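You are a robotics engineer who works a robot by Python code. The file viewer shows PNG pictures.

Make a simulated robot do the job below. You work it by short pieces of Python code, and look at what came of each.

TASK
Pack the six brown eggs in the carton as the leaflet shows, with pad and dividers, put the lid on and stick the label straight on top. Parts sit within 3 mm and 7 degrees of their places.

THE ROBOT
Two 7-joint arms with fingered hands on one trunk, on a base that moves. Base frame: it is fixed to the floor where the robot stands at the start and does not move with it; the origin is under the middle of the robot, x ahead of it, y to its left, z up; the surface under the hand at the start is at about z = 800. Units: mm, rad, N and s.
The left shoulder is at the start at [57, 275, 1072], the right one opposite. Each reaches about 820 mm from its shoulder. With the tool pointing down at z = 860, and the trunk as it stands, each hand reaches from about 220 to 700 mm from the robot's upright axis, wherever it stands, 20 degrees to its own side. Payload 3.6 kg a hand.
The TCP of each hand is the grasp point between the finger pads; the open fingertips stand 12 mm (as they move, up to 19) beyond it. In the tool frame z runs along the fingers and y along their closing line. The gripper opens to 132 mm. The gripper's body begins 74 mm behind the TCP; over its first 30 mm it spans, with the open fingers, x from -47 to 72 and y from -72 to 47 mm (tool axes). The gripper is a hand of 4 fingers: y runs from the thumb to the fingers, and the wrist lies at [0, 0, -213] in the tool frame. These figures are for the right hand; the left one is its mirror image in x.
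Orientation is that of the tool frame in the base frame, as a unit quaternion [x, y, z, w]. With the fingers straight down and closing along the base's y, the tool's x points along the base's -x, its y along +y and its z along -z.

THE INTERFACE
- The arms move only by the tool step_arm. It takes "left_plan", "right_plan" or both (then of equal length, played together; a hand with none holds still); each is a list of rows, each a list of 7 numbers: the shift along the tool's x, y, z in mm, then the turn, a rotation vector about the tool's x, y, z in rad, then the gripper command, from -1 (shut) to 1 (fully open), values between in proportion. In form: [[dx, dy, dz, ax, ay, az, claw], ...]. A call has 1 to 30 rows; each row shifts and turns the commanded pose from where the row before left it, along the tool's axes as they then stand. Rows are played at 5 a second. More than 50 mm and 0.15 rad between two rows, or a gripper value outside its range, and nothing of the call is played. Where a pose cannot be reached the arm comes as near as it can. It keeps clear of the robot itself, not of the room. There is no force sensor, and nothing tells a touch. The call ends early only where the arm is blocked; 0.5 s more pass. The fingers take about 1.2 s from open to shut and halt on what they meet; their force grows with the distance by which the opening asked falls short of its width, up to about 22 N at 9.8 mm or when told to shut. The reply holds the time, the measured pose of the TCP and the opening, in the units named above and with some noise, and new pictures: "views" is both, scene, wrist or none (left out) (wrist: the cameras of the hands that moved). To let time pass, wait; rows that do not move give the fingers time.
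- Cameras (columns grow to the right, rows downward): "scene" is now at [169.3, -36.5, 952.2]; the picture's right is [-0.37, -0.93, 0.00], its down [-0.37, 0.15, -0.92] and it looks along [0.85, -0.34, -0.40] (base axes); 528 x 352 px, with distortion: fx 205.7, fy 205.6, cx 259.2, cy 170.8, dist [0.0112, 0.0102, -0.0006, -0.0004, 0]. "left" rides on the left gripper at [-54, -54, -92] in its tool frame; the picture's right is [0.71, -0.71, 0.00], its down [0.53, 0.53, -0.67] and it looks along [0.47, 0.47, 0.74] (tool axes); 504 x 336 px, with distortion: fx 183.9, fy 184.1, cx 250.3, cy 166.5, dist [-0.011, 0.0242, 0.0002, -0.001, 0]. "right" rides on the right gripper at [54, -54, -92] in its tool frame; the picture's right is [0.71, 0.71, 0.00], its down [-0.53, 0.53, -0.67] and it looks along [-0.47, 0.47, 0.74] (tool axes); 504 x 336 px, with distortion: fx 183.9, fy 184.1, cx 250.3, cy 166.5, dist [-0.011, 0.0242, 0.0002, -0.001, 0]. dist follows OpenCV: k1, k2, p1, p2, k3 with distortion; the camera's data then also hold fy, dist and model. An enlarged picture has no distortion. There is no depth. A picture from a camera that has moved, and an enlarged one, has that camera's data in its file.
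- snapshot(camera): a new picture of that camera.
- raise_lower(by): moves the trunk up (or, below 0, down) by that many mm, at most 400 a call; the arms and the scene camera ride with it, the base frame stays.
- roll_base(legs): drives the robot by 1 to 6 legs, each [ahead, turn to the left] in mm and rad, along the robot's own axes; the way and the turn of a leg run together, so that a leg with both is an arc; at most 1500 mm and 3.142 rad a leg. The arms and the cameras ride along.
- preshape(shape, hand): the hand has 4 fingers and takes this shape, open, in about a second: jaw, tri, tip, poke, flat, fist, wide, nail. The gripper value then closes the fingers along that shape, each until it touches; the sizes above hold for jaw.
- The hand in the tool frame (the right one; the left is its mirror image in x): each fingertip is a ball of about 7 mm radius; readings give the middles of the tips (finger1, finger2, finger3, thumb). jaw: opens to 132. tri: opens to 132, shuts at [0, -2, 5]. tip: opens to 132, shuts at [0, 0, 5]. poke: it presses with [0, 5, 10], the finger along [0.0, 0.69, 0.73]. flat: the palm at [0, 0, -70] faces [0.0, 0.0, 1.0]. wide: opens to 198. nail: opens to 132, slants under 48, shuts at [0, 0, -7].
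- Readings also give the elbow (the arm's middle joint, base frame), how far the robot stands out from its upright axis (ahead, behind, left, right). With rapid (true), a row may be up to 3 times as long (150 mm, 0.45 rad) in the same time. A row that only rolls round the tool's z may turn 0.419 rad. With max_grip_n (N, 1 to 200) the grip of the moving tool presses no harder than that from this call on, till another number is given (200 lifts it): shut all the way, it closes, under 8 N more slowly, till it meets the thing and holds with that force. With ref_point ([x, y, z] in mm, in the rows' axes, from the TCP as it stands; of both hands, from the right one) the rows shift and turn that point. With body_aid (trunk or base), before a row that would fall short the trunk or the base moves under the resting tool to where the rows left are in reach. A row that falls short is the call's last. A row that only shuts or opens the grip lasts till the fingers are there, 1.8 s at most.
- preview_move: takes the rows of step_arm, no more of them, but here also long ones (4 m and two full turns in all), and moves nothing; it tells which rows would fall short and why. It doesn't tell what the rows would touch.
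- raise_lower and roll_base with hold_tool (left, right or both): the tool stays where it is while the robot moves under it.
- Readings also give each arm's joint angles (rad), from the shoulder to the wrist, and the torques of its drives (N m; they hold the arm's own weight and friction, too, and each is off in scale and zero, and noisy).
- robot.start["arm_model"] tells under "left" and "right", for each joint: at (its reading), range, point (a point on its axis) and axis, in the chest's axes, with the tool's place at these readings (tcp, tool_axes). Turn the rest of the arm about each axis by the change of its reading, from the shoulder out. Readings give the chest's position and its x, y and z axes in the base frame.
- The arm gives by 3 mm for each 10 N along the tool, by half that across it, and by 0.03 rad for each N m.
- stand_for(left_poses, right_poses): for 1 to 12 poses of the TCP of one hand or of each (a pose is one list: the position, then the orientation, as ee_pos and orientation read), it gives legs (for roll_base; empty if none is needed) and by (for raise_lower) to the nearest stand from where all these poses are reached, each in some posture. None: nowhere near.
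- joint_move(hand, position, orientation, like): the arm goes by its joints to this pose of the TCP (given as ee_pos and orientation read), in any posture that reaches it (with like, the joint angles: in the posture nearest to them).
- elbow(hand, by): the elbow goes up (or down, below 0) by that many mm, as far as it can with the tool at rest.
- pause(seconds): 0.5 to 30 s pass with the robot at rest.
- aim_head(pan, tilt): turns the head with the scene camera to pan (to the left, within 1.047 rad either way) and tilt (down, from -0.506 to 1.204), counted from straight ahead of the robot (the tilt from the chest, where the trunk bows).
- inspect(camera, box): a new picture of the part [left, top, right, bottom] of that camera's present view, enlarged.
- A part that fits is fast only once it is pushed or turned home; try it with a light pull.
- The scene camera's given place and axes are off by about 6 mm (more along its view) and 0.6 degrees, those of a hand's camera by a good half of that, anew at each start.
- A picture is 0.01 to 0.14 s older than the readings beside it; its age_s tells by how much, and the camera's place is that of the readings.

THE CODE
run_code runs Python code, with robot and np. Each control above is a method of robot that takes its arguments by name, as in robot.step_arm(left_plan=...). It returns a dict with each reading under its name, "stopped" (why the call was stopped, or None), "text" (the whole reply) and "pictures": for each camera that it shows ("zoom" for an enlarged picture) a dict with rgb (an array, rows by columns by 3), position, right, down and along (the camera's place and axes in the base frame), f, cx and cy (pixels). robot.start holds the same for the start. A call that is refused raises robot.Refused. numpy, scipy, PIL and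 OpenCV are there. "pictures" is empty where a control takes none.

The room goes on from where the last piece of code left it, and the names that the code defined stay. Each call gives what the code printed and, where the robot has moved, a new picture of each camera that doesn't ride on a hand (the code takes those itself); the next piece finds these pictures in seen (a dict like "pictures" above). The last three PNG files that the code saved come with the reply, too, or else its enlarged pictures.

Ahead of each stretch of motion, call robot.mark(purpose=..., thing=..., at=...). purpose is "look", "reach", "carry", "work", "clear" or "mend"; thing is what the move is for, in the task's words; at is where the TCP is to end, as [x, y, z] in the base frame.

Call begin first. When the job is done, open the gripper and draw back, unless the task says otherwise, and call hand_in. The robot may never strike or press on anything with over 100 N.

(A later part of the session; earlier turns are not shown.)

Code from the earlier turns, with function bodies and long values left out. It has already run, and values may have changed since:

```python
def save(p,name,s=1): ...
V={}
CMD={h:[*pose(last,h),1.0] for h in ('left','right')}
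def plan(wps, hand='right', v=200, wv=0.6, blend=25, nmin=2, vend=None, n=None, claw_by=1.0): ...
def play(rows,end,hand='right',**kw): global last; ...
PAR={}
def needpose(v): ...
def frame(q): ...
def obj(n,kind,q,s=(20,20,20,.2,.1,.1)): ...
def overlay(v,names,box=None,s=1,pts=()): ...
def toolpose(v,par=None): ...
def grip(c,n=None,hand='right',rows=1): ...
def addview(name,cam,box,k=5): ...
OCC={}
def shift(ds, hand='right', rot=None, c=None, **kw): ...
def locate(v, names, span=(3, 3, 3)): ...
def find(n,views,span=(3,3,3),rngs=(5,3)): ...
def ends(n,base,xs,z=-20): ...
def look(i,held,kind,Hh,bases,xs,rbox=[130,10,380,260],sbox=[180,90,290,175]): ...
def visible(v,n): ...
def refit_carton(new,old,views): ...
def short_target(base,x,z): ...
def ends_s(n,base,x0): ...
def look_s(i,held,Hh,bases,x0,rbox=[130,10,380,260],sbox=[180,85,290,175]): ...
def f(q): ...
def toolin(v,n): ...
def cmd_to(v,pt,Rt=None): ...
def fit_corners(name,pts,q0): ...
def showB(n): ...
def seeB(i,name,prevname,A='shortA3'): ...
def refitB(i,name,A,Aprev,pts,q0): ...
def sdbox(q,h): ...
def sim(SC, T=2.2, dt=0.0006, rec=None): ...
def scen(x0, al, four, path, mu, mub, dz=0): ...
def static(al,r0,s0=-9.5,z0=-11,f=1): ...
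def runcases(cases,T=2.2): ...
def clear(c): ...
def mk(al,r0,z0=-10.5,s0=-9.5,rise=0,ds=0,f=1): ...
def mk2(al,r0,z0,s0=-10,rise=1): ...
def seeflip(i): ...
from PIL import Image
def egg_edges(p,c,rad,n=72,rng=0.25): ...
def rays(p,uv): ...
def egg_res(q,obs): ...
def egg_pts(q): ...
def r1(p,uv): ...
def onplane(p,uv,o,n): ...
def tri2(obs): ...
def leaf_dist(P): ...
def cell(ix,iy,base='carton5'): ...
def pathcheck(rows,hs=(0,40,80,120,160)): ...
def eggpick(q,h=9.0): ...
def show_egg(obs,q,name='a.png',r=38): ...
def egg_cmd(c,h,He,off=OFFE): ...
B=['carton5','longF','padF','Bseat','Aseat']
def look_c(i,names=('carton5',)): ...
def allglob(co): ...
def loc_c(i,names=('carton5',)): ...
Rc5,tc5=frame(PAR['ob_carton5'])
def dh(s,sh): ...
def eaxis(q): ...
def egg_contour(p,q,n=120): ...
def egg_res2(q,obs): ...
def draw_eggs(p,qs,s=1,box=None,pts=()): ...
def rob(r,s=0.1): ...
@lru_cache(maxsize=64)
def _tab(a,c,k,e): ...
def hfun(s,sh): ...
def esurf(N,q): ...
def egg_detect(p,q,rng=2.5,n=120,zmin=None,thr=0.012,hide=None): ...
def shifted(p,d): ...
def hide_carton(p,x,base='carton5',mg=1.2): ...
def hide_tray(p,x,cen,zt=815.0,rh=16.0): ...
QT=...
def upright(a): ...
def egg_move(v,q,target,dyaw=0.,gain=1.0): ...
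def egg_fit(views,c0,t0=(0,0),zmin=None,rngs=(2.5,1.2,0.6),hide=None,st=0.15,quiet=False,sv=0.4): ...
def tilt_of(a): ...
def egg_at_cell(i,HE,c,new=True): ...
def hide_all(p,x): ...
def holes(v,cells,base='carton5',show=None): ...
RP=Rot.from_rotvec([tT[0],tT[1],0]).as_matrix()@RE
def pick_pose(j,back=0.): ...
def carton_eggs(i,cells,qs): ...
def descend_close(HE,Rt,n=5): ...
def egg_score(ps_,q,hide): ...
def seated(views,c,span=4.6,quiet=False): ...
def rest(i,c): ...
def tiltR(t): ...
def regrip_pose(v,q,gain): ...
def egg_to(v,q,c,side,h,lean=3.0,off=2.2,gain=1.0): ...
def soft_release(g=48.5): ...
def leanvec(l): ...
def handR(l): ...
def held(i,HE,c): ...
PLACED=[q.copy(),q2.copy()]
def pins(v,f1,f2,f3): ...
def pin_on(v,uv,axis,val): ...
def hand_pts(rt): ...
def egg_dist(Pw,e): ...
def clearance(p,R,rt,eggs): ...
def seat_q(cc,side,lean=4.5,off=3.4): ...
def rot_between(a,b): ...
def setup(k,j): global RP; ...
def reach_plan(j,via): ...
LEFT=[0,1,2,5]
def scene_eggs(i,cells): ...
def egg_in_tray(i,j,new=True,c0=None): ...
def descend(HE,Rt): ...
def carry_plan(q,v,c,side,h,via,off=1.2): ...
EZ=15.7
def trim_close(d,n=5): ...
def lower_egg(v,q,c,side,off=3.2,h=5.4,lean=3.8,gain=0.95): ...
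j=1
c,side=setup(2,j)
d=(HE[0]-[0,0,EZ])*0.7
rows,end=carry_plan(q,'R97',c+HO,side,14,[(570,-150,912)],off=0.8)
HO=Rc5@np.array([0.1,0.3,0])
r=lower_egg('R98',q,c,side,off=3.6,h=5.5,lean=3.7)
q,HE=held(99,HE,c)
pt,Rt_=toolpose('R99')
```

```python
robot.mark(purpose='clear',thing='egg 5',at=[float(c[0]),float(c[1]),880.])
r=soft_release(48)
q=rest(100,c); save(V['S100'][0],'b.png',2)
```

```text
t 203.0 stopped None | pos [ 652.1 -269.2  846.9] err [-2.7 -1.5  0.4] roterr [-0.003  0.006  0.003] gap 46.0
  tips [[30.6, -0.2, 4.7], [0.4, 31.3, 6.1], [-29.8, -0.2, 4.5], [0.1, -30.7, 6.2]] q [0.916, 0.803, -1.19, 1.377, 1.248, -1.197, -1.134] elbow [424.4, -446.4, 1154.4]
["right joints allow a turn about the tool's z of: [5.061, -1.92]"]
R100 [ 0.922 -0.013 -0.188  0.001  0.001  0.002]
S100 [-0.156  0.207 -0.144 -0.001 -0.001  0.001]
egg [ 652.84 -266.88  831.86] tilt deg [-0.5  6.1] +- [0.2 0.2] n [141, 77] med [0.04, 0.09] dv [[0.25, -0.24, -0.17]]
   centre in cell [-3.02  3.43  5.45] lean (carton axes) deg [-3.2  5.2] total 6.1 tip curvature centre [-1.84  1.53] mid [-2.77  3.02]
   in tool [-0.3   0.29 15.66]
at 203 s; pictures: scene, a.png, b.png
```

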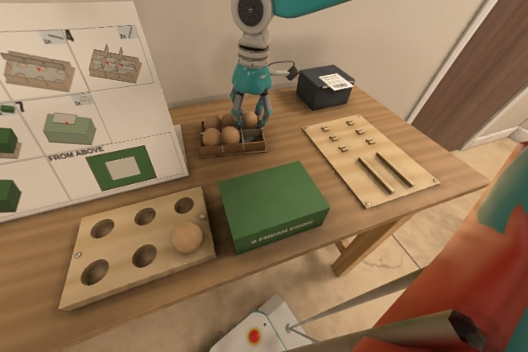

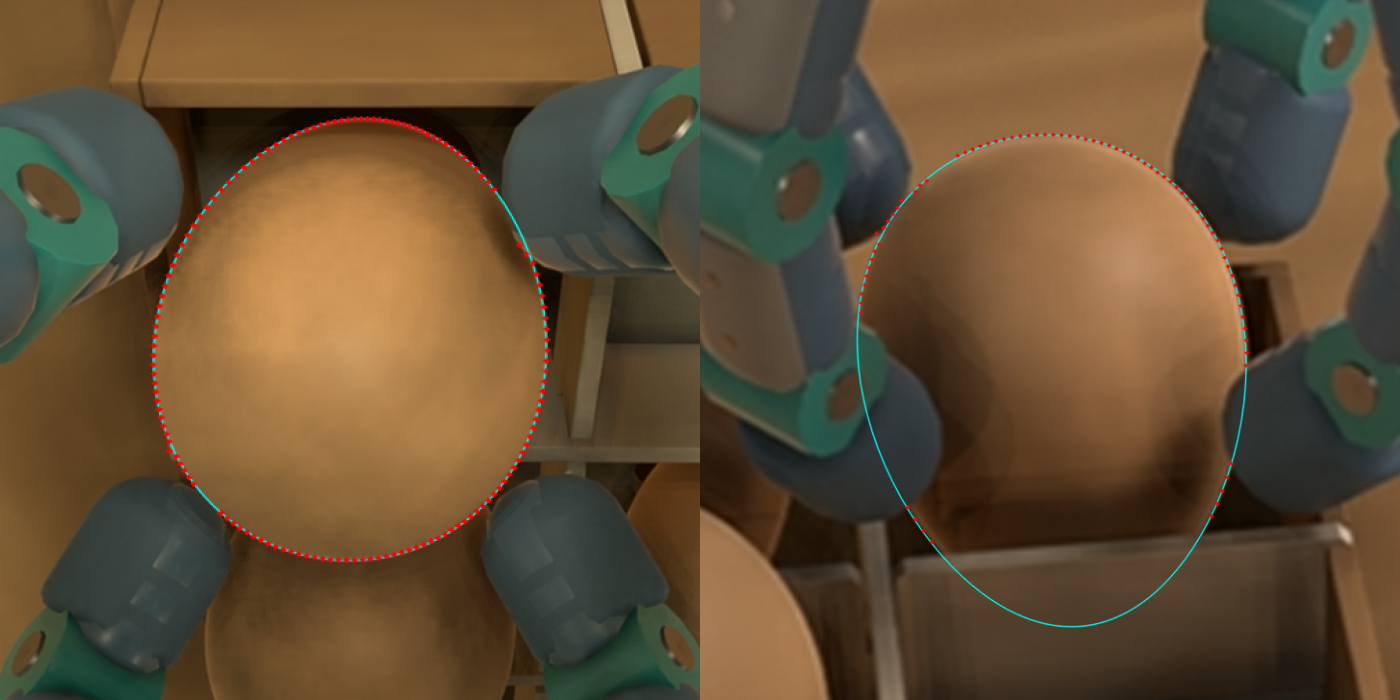

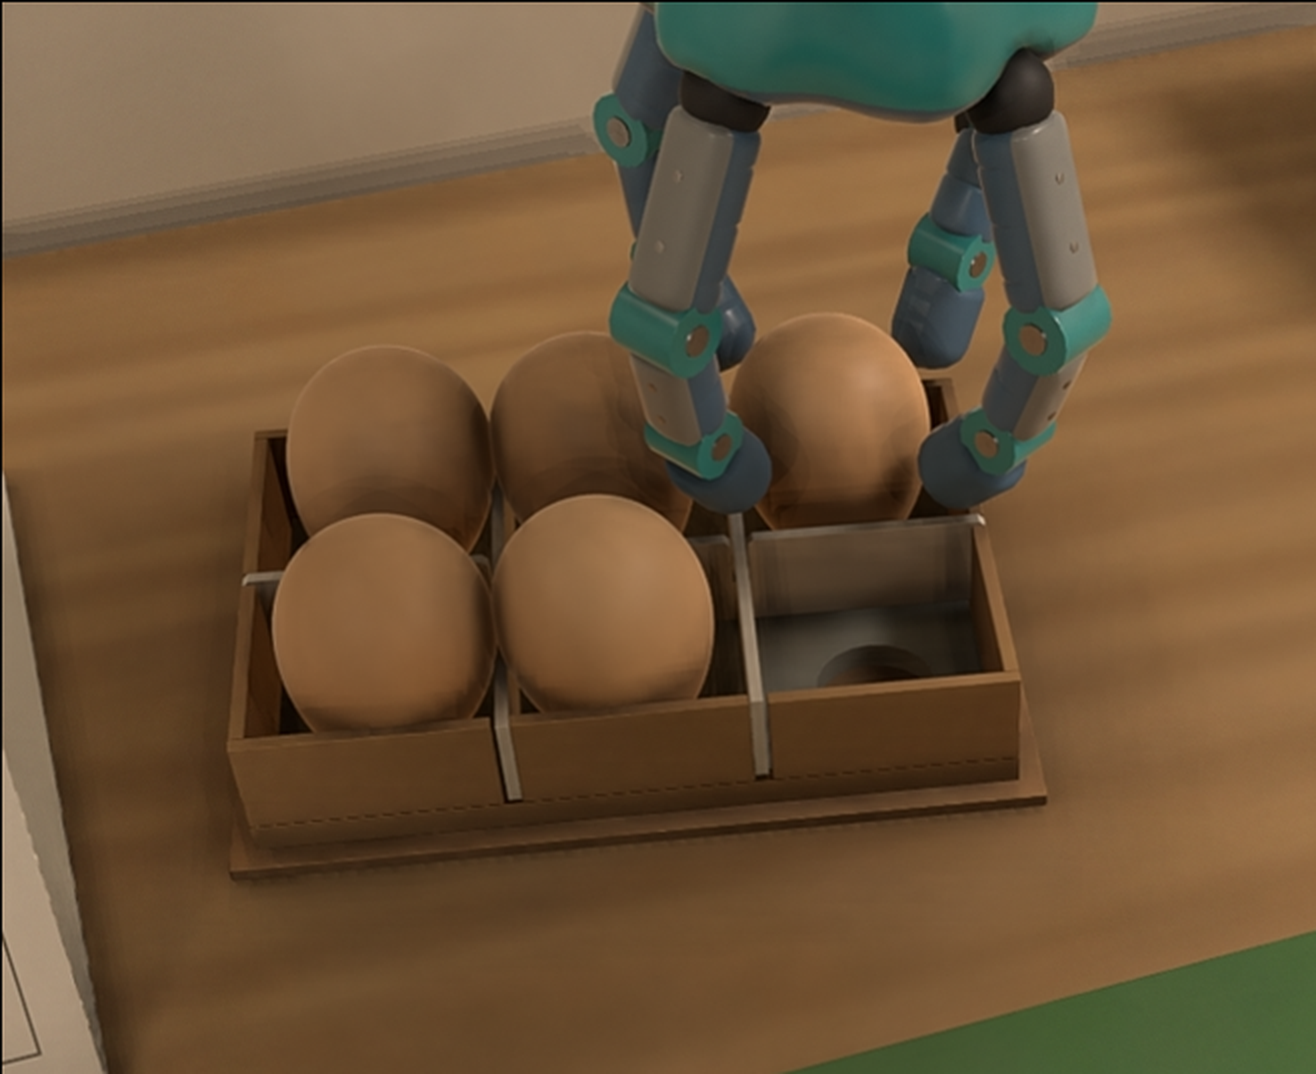

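```python
PLACED.append(q.copy()); LEFT.remove(1)
j=0; c,side=setup(3,j); OFFP=np.array([-2.0,-1.0,2.0])
Rl,tl=frame(PAR['ob_lid0'])
def lid_dist(Pw):
    d=np.abs((Pw-(tl-[0,0,31]))@Rl)-[77.65,53.6,31]; return np.linalg.norm(np.maximum(d,0),axis=1)
cl=lid_dist(QT[j][:3]-RP[:,2]*EZ+hand_pts(34.5)@RP.T).min()-8.5; print('lid clearance',cl); assert cl>4
rows,end=reach_plan(j,[])
robot.mark(purpose='reach',thing='egg 6',at=[float(x) for x in pick_pose(j)])
r=play(rows,end); assert r['stopped'] is None
q,HE,Rt_=egg_in_tray(101,j)
assert np.hypot(*HE[0][:2])<5 and abs(HE[0][2]-EZ-22)<4
r=descend(HE,Rt_)
q,HE,Rt_=egg_in_tray(102,j,c0=q[:3])
assert np.hypot(*HE[0][:2])<2.5 and abs(HE[0][2]-EZ)<3
d=(HE[0]-[0,0,EZ])*0.7
r=trim_close(d) if np.linalg.norm(d)>0.9 else grip(-1,5)
q,HE,Rt_=egg_in_tray(103,j,c0=q[:3])
rows,end=carry_plan(q,'R103',c+HO,side,14,[(540,-150,915)],off=0.8)
```

```text
lid clearance 7.695161028513212
[[ 655 -268  858  175   48]
 [ 650 -269  881  174   49]
 [ 631 -263  902  170   54]
 [ 608 -238  902  150   54]
 [ 585 -212  902  134   54]
 [ 562 -186  902  124   54]
 [ 540 -159  902  122   55]
 [ 517 -133  902  129   55]
 [ 494 -107  902  142   55]
 [ 471  -81  901  161   55]
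 [ 451  -57  901  182   55]
 [ 446  -43  889  183   56]
 [ 448  -36  876  177   56]
 [ 449  -33  870  174   56]]
every row is in reach
right fingertips a
t 206.2 stopped None | pos [448.7 -33.9 872.2] err [-0.4 -1.3  2. ] roterr [-0.001  0.004 -0.002] gap 55.9
  tips [[35.3, 0.2, 5.1], [0.2, 34.4, 4.7], [-33.1, 0.5, 5.1], [0.3, -34.8, 5.0]] q [0.833, 0.457, -1.36, 2.04, 0.716, -1.466, -0.211] elbow [423.1, -361.0, 1080.4]
["right joints allow a turn about the tool's z of: [3.491, -4.014]"]
egg [453.6  -25.93 834.92] tilt deg [ 4.2 -9.3] +- [0.1 0.1] n [122] med [0.054] dv []
in tool [-1.25  0.38 38.48] [-0.018  0.104 -0.994]
t 207.2 stopped None | pos [452.2 -30.3 849.6] err [-1.2 -2.4  1.3] roterr [-0.001  0.004 -0.002] gap 55.9
  tips [[35.3, 0.2, 5.1], [0.2, 34.4, 4.7], [-33.1, 0.5, 5.1], [0.3, -34.8, 5.0]] q [0.812, 0.438, -1.384, 1.97, 0.686, -1.415, -0.236] elbow [418.0, -356.6, 1076.2]
["right joints allow a turn about the tool's z of: [3.316, -3.84]"]
egg [454.16 -25.45 833.78] tilt deg [ 4.2 -9.2] +- [0.1 0.1] n [114] med [0.05] dv []
in tool [-0.58  1.03 16.47] [-0.019  0.102 -0.995]
t 208.7 stopped None | pos [453.  -26.8 850.1] err [-0.6  0.2  2.1] roterr [-0.001  0.004 -0.002] gap 37.3
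  tips [[24.0, 0.3, 5.1], [-0.2, 23.8, 4.4], [-24.7, -0.2, 5.7], [-0.7, -24.2, 3.7]] q [0.813, 0.433, -1.382, 1.965, 0.686, -1.415, -0.236] elbow [423.8, -353.8, 1074.9]
["right joints allow a turn about the tool's z of: [3.316, -3.84]"]
egg [454.16 -25.1  835.08] tilt deg [ 4.2 -9.2] +- [0.1 0.1] n [67] med [0.052] dv []
in tool [-0.14  0.22 16.18] [-0.02   0.102 -0.995]
[[ 452  -28  856  168    0]
 [ 451  -29  875  176    0]
 [ 451  -33  901  186    0]
 [ 465  -51  909  174    0]
 [ 482  -74  910  155    0]
 [ 500  -98  912  140    0]
 [ 518 -121  913  129    0]
 [ 535 -144  915  122    0]
 [ 551 -168  914  122    0]
 [ 567 -193  912  129    0]
 [ 582 -217  911  141    0]
 [ 597 -239  907  155    0]
 [ 605 -245  889  157    0]
 [ 607 -245  872  158    0]
 [ 607 -245  861  158    0]
 [ 607 -245  855  158    0]]
every row is in reach
right fingertips a
at 209 s; pictures: scene, a.png
```

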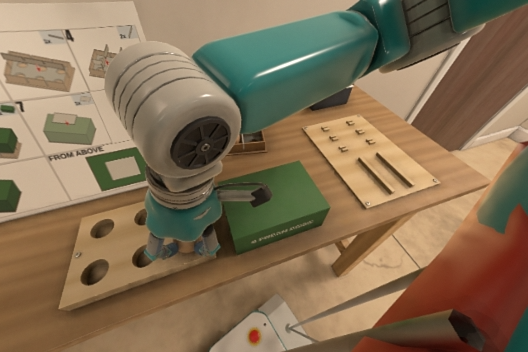

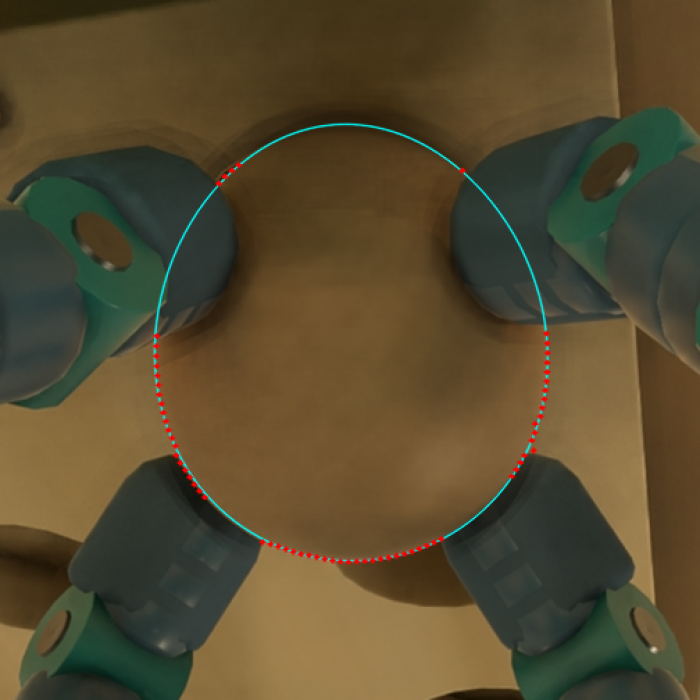

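```python
pc,Rc_=egg_to('R103',q,c+HO,side,14,lean=4.5,off=0.8); pt,Rt=toolpose('R103'); cm=V['R103'][0]['cmd']
pc=pc+(pt-cm[0])-np.array([-2.6,-0.4,1.0]); p0,R0=CMD['right'][:2]; ax_=eaxis(q)
wps=[(p0+ax_*20,None,None),(p0+ax_*20+[2,-2,50],None,None),(np.array([535,-145,922.]),Rc_,None),(pc+[-8,8,58],Rc_,None),(pc+[0,0,28],None,None),(pc,None,None)]
rows,end=plan(wps,v=170,blend=13); print(pathcheck(rows)[:,:3].tolist())
robot.mark(purpose='carry',thing='egg 6',at=[float(c[0]),float(c[1]),847.])
r=play(rows,end)
q,HE=held(104,HE,c); save(V['S104'][0],'b.png',2)
```

```text
[[452, -28, 857], [451, -29, 876], [452, -30, 904], [462, -44, 918], [479, -68, 919], [497, -92, 920], [514, -116, 921], [532, -141, 922], [549, -165, 920], [566, -190, 918], [583, -214, 916], [599, -236, 910], [606, -243, 890], [608, -245, 873], [608, -245, 861], [608, -245, 856]]
t 212.3 stopped None | pos [ 607.1 -249.   855.4] err [-0.6 -3.5 -0.2] roterr [-0.002  0.007 -0.003] gap 37.2
  tips [[24.0, 0.3, 5.1], [-0.1, 23.9, 5.1], [-24.7, -0.2, 5.7], [-0.7, -24.2, 3.7]] q [0.867, 0.826, -1.162, 1.588, 1.162, -1.312, -0.96] elbow [412.4, -461.1, 1144.1]
["right joints allow a turn about the tool's z of: [4.887, -2.094]"]
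R104 [0.844 0.311 0.251 0.001 0.001 0.001]
S104 [-0.178  0.35   0.023 -0.001 -0.001  0.001]
egg [ 605.64 -246.18  840.15] tilt deg [-5.9 -0.4] +- [0.1 0.2] n [88, 97] med [0.03, 0.046] dv [[0.58, -0.41, -0.24]]
in tool [ 0.02 -0.05 16.17] [-0.04   0.125 -0.991] true-cmd [-2.22 -1.13  0.74] 
centre in cell [ 0.34  0.43 13.73] at pad level [2.71 1.89]
   lean (carton axes) [-5.  -3.1] m16 [1.76 1.31] mid [0.73 0.68]
at 212 s; pictures: scene, a.png, b.png
```

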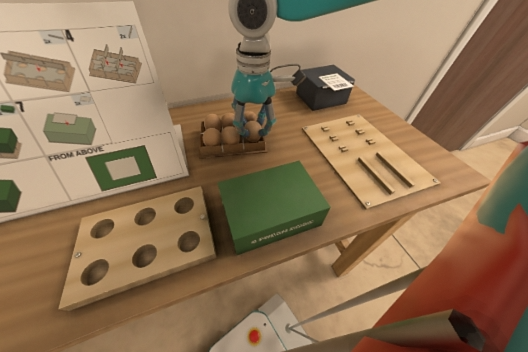

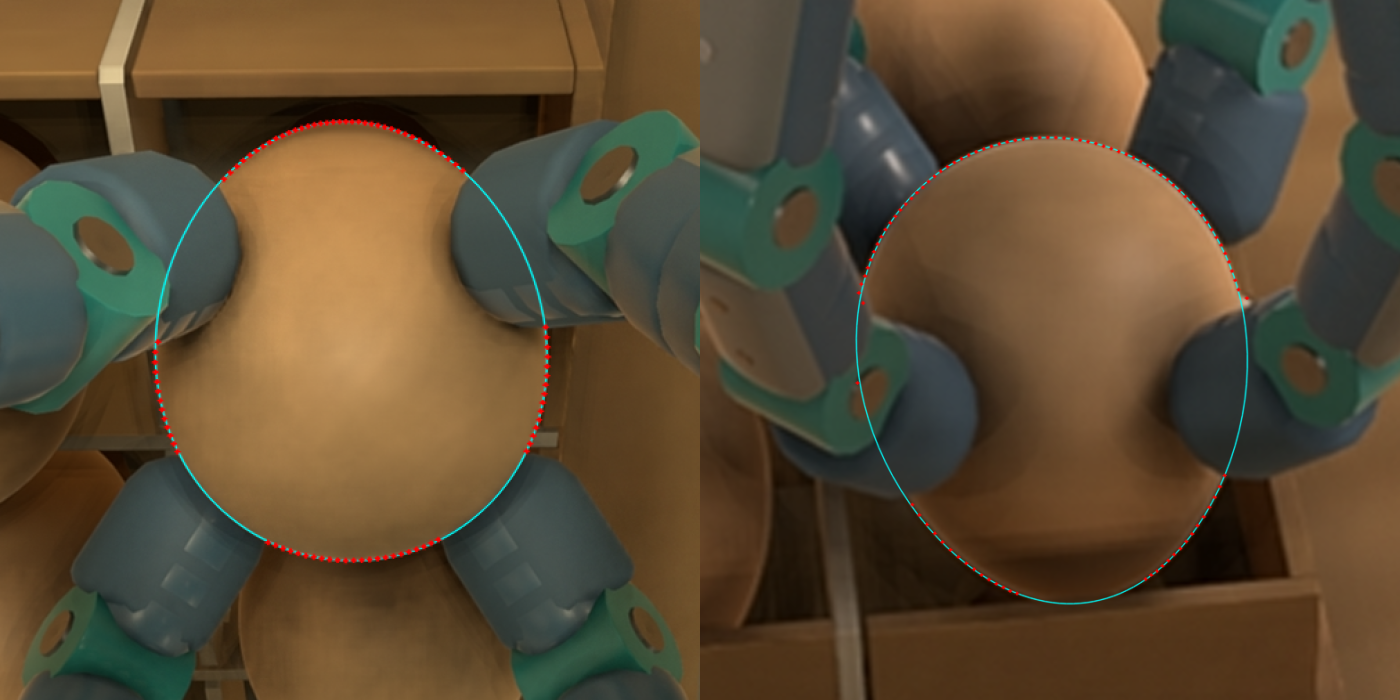

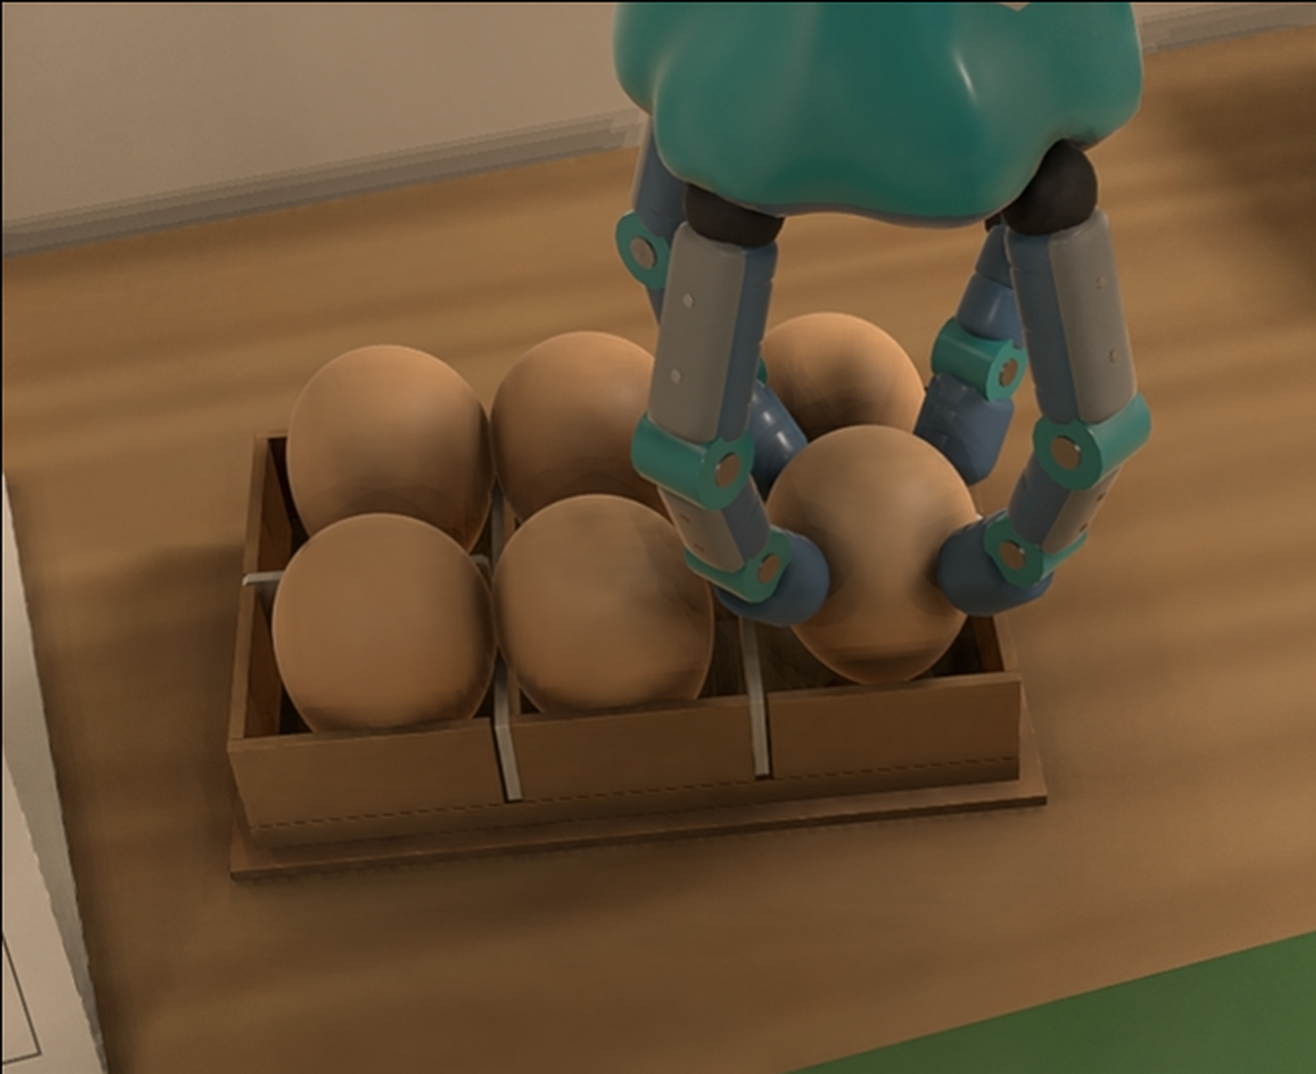

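```python
HO=Rc5@np.array([0.1,0.2,0])
r=lower_egg('R104',q,c,side,off=3.6,h=5.5,lean=3.6)
q,HE=held(105,HE,c)
pt,Rt_=toolpose('R105'); print('clearance at release',clearance(pt,Rt_,30,PLACED))
```

```text
t 213.3 stopped None | pos [ 604.4 -244.3  848.9] err [-2.  -1.9  1.6] roterr [-0.003  0.006 -0.002] gap 37.2
  tips [[24.0, 0.3, 5.1], [-0.1, 23.9, 5.1], [-24.7, -0.2, 5.7], [-0.7, -24.2, 3.7]] q [0.841, 0.829, -1.15, 1.59, 1.166, -1.267, -0.976] elbow [409.6, -463.5, 1141.6]
["right joints allow a turn about the tool's z of: [4.887, -2.094]"]
R105 [ 1.221  0.954 -0.039  0.     0.002  0.001]
S105 [-0.215  0.399  0.041 -0.001 -0.001  0.001]
egg [ 604.15 -241.87  834.4 ] tilt deg [-3.3 -0.8] +- [0.2 0.2] n [87, 76] med [0.008, 0.009] dv [[0.26, -0.01, -0.12]]
in tool [ 0.02 -0.06 16.17] [-0.042  0.122 -0.992] true-cmd [-2.5  -0.61  3.22] 
centre in cell [-2.8  -2.87  7.98] at pad level [-1.6  -1.84]
   lean (carton axes) [-2.5 -2.2] m16 [-2.08 -2.26] mid [-2.6 -2.7]
clearance at release (np.float64(8.08864521583856), np.float64(6.655718974706701))
at 213 s; pictures: scene, a.png
```

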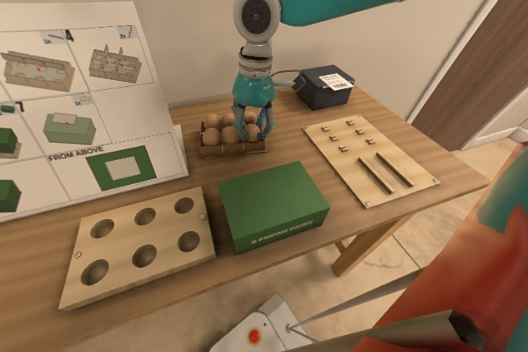

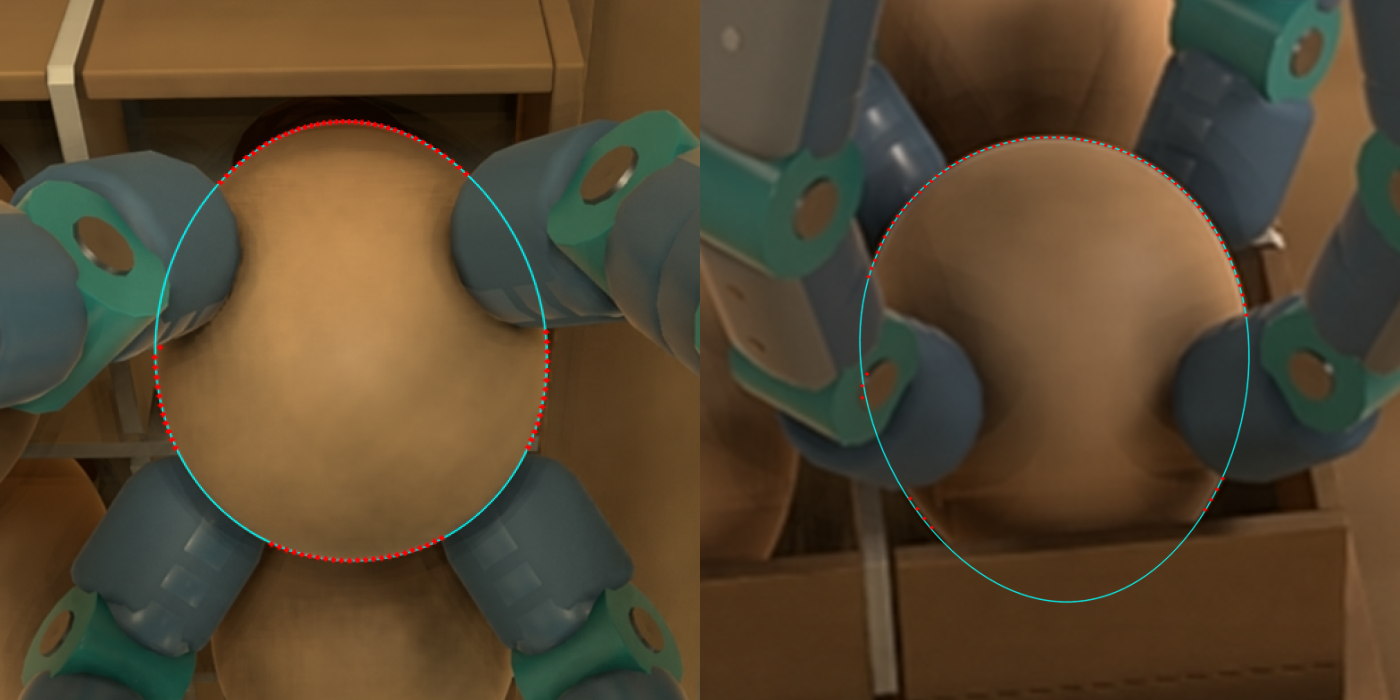

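```python
d=Rc5@np.array([0.4,0.65,-2.2]); r=shift([d*[1,1,0.4],d])
q,HE=held(106,HE,c)
```

```text
t 213.9 stopped None | pos [ 605.9 -244.2  847.4] err [-0.9 -1.2  2.3] roterr [-0.003  0.006 -0.002] gap 37.2
  tips [[24.0, 0.3, 5.1], [-0.1, 23.9, 5.1], [-24.7, -0.2, 5.7], [-0.7, -24.2, 3.7]] q [0.84, 0.827, -1.152, 1.585, 1.166, -1.265, -0.981] elbow [409.2, -461.3, 1139.8]
["right joints allow a turn about the tool's z of: [4.887, -2.094]"]
R106 [-1.239  1.599  0.483 -0.002 -0.003  0.   ]
S106 [-0.262  0.206  0.184 -0.001 -0.001  0.001]
egg [ 607.17 -243.8   832.28] tilt deg [-3.7 -1.3] +- [0.2 0.2] n [87, 72] med [0.046, 0.044] dv [[-1.27, 0.52, -1.07]]
in tool [-0.11 -0.04 16.06] [-0.041  0.128 -0.991] true-cmd [-0.09 -1.89  3.19] 
centre in cell [-2.47  0.69  5.87] at pad level [-1.19  2.04]
   lean (carton axes) [-2.7 -2.9] m16 [-1.7  1.5] mid [-2.26  0.92]
at 214 s; pictures: scene, a.png
```

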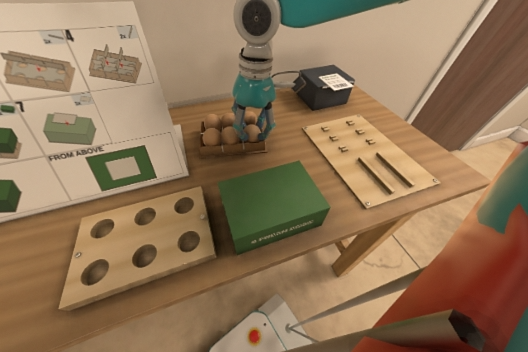

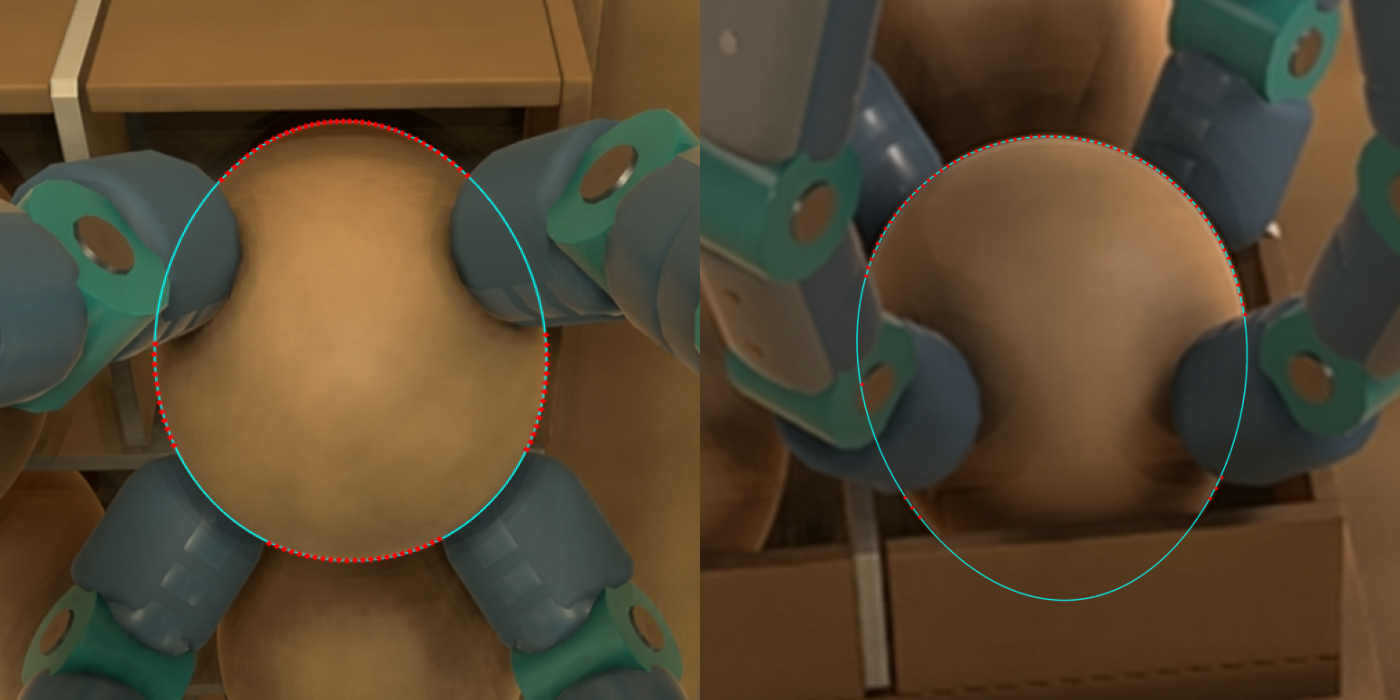

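```python
def loc_c(i,names=('carton5',),init=None):
    for v in ('R%d'%i,'S%d'%i):
        OCC[v]=list(B)
        if v[0]=='R':
            n_=needpose(v); PAR[n_]=np.array([1.1,0.3,0,0,0,0.]) if init is None else init.copy()
            locate(v,list(names),(1.6,1.6,1.6))
        else: locate(v,list(names),(3,3,3))
        print(v,np.round(PAR['pose_'+v],3))
q,HE=egg_at_cell(106,HE,c,new=False); print(np.degrees(Rc5.T@eaxis(q))[:2])
Image.fromarray(overlay('R106',['carton5','Aseat'])).save('b.png')
```

```text
R106 [ 1.125  1.49  -0.295 -0.002  0.002  0.001]
S106 [-0.256  0.231  0.172 -0.001 -0.001  0.001]
egg [ 604.17 -242.97  832.83] tilt deg [-3.6 -1.2] +- [0.2 0.2] n [87, 72] med [0.039, 0.006] dv [[0.48, 0.48, -0.54]]
in tool [-0.09 -0.06 16.03] [-0.04   0.128 -0.991] true-cmd [-3.01 -1.06  3.7 ] 
centre in cell [-1.83 -2.35  6.41] at pad level [-0.59 -1.08]
[-2.641 -2.693]
at 214 s; pictures: a.png, b.png
```

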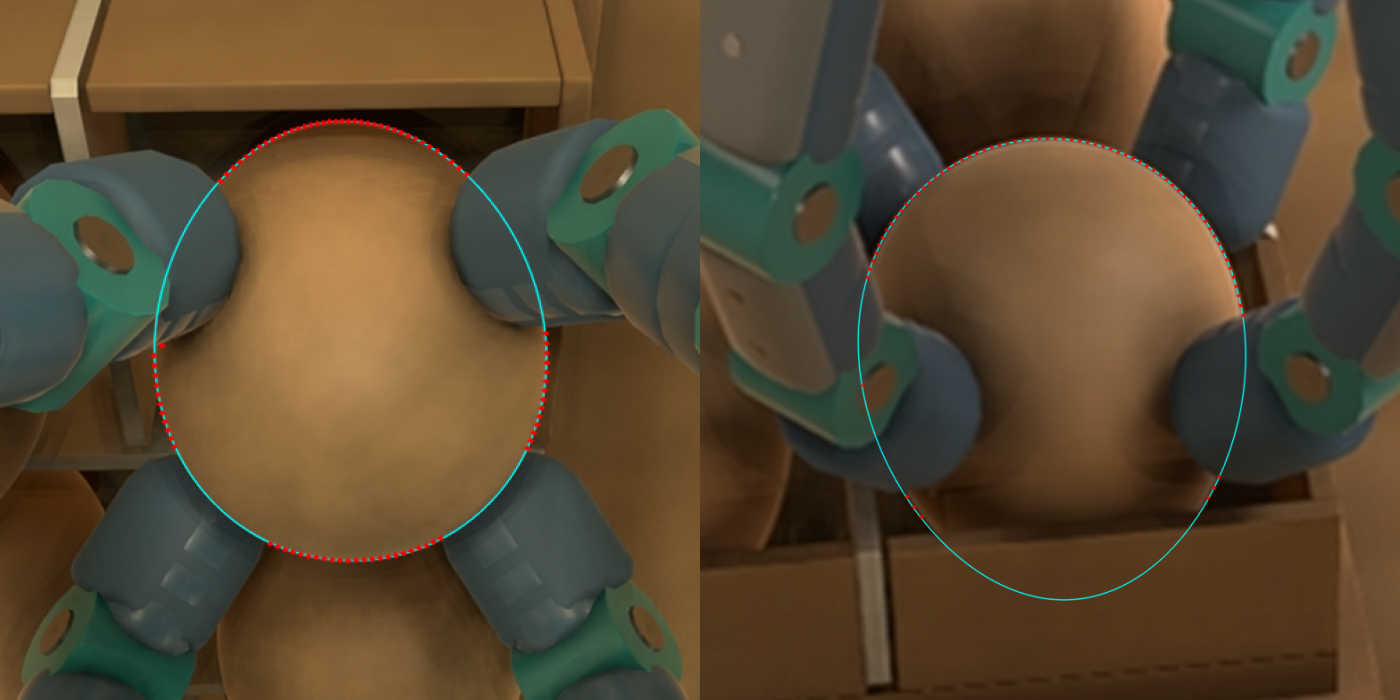

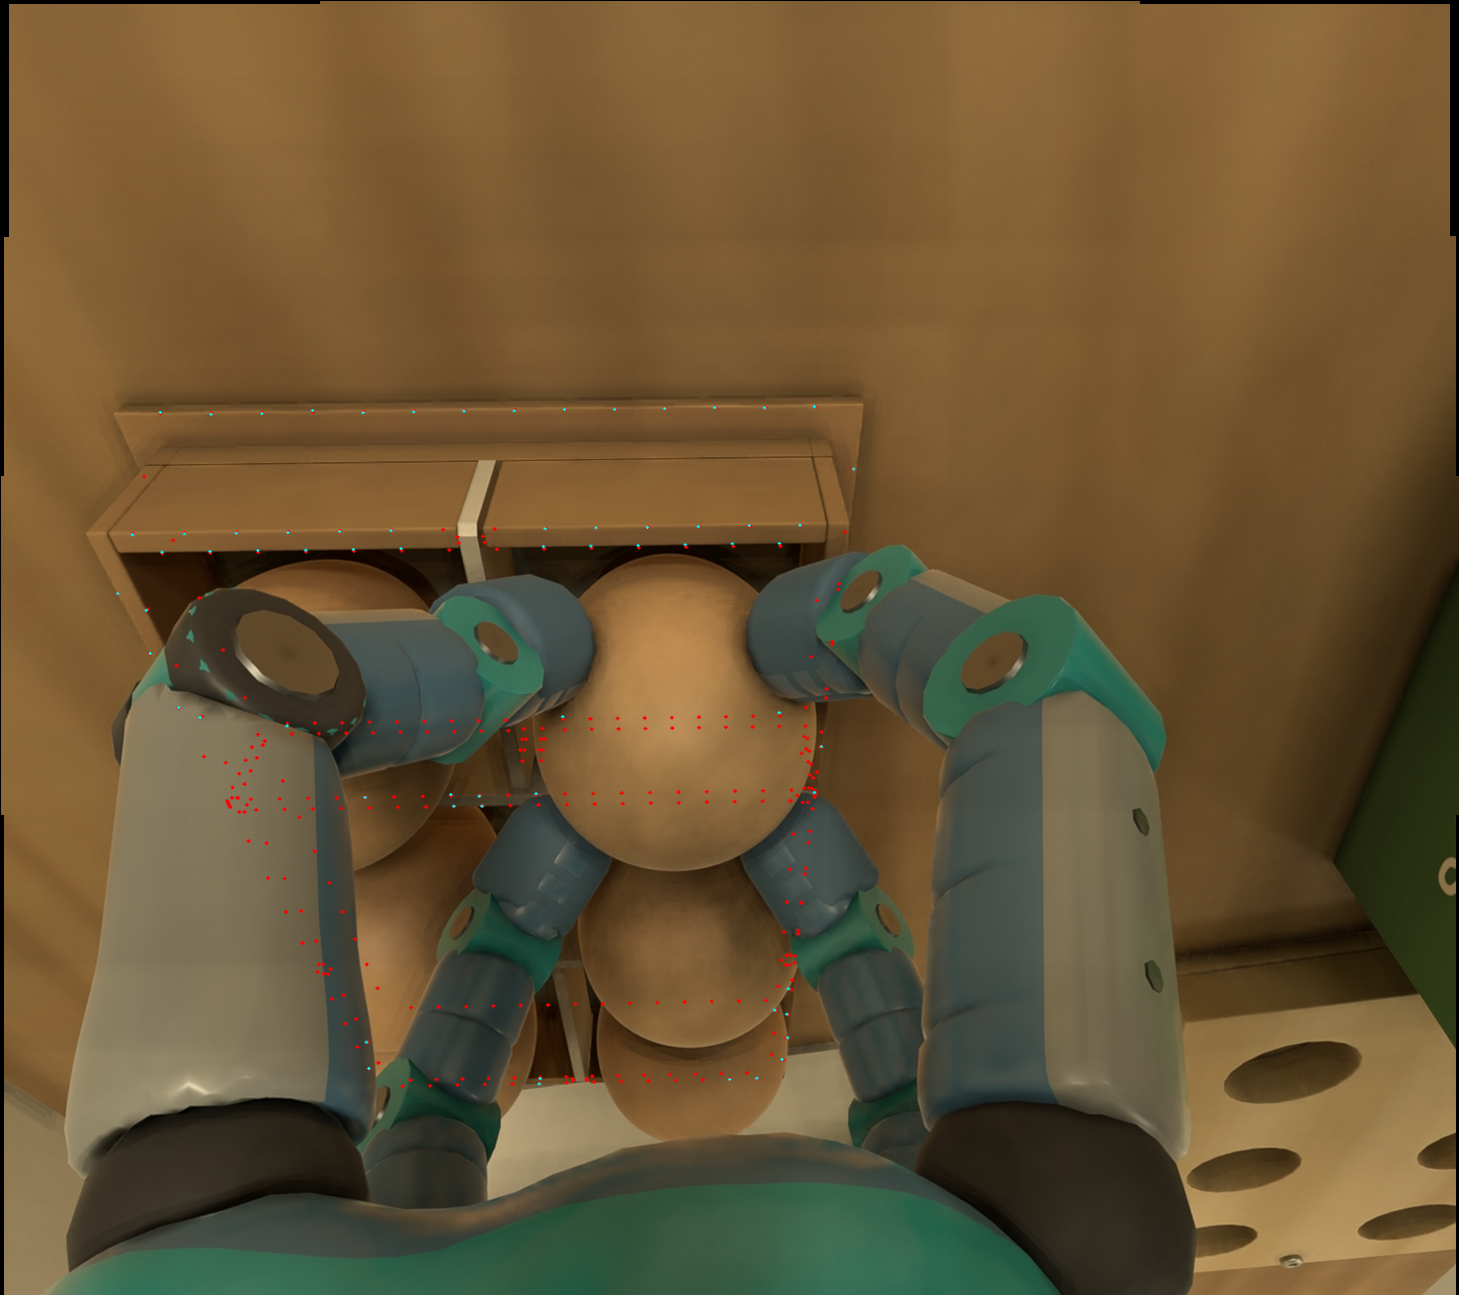

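```python
robot.mark(purpose='clear',thing='egg 6',at=[float(c[0]),float(c[1]),890.])
r=soft_release(48)
q=rest(107,c); PLACED.append(q.copy()); save(V['S107'][0],'b.png',2)
addview('L1','scene',[205,150,340,262],6); OCC['L1']=['lid0']
obj('lid1','lid',PAR['ob_lid0'].copy(),(3,3,0.3,0.02)); needpose('L1'); PAR['pose_L1']=PAR['pose_S107'].copy()
find('lid1',['L1'],(3,3,0.4),(5,3)); print(PAR['ob_lid0'])
Image.fromarray(overlay('L1',['lid1'],None,2)).save('c.png')
```

```text
t 215.6 stopped None | pos [ 606.9 -244.5  846.2] err [ 0.1 -1.5  1.1] roterr [-0.001  0.008 -0.002] gap 48.5
  tips [[31.8, -0.7, 5.5], [-0.1, 30.2, 5.4], [-30.1, 0.2, 5.0], [-0.3, -30.1, 5.3]] q [0.838, 0.826, -1.152, 1.581, 1.164, -1.264, -0.981] elbow [409.2, -461.3, 1139.8]
["right joints allow a turn about the tool's z of: [4.887, -2.094]"]
R107 [ 0.912 -0.46  -0.486  0.003  0.001  0.   ]
S107 [-0.278  0.229  0.092 -0.001 -0.001  0.001]
egg [ 605.01 -241.8   831.53] tilt deg [-4.6 -0.9] +- [0.2 0.2] n [134, 81] med [0.048, 0.008] dv [[0.03, -0.34, 0.55]]
   centre in cell [-3.26 -2.14  5.12] lean (carton axes) deg [-3.6 -2.9] total 4.7 tip curvature centre [-1.93 -1.06] mid [-2.98 -1.91]
   in tool [-0.76  0.38 14.55]
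lid1 [ 429.2992 -166.8786  859.7562   -0.2682] [('L1', 11)]
[ 430.766 -167.282  859.763   -0.267]
at 216 s; pictures: scene, a.png, b.png, c.png
```

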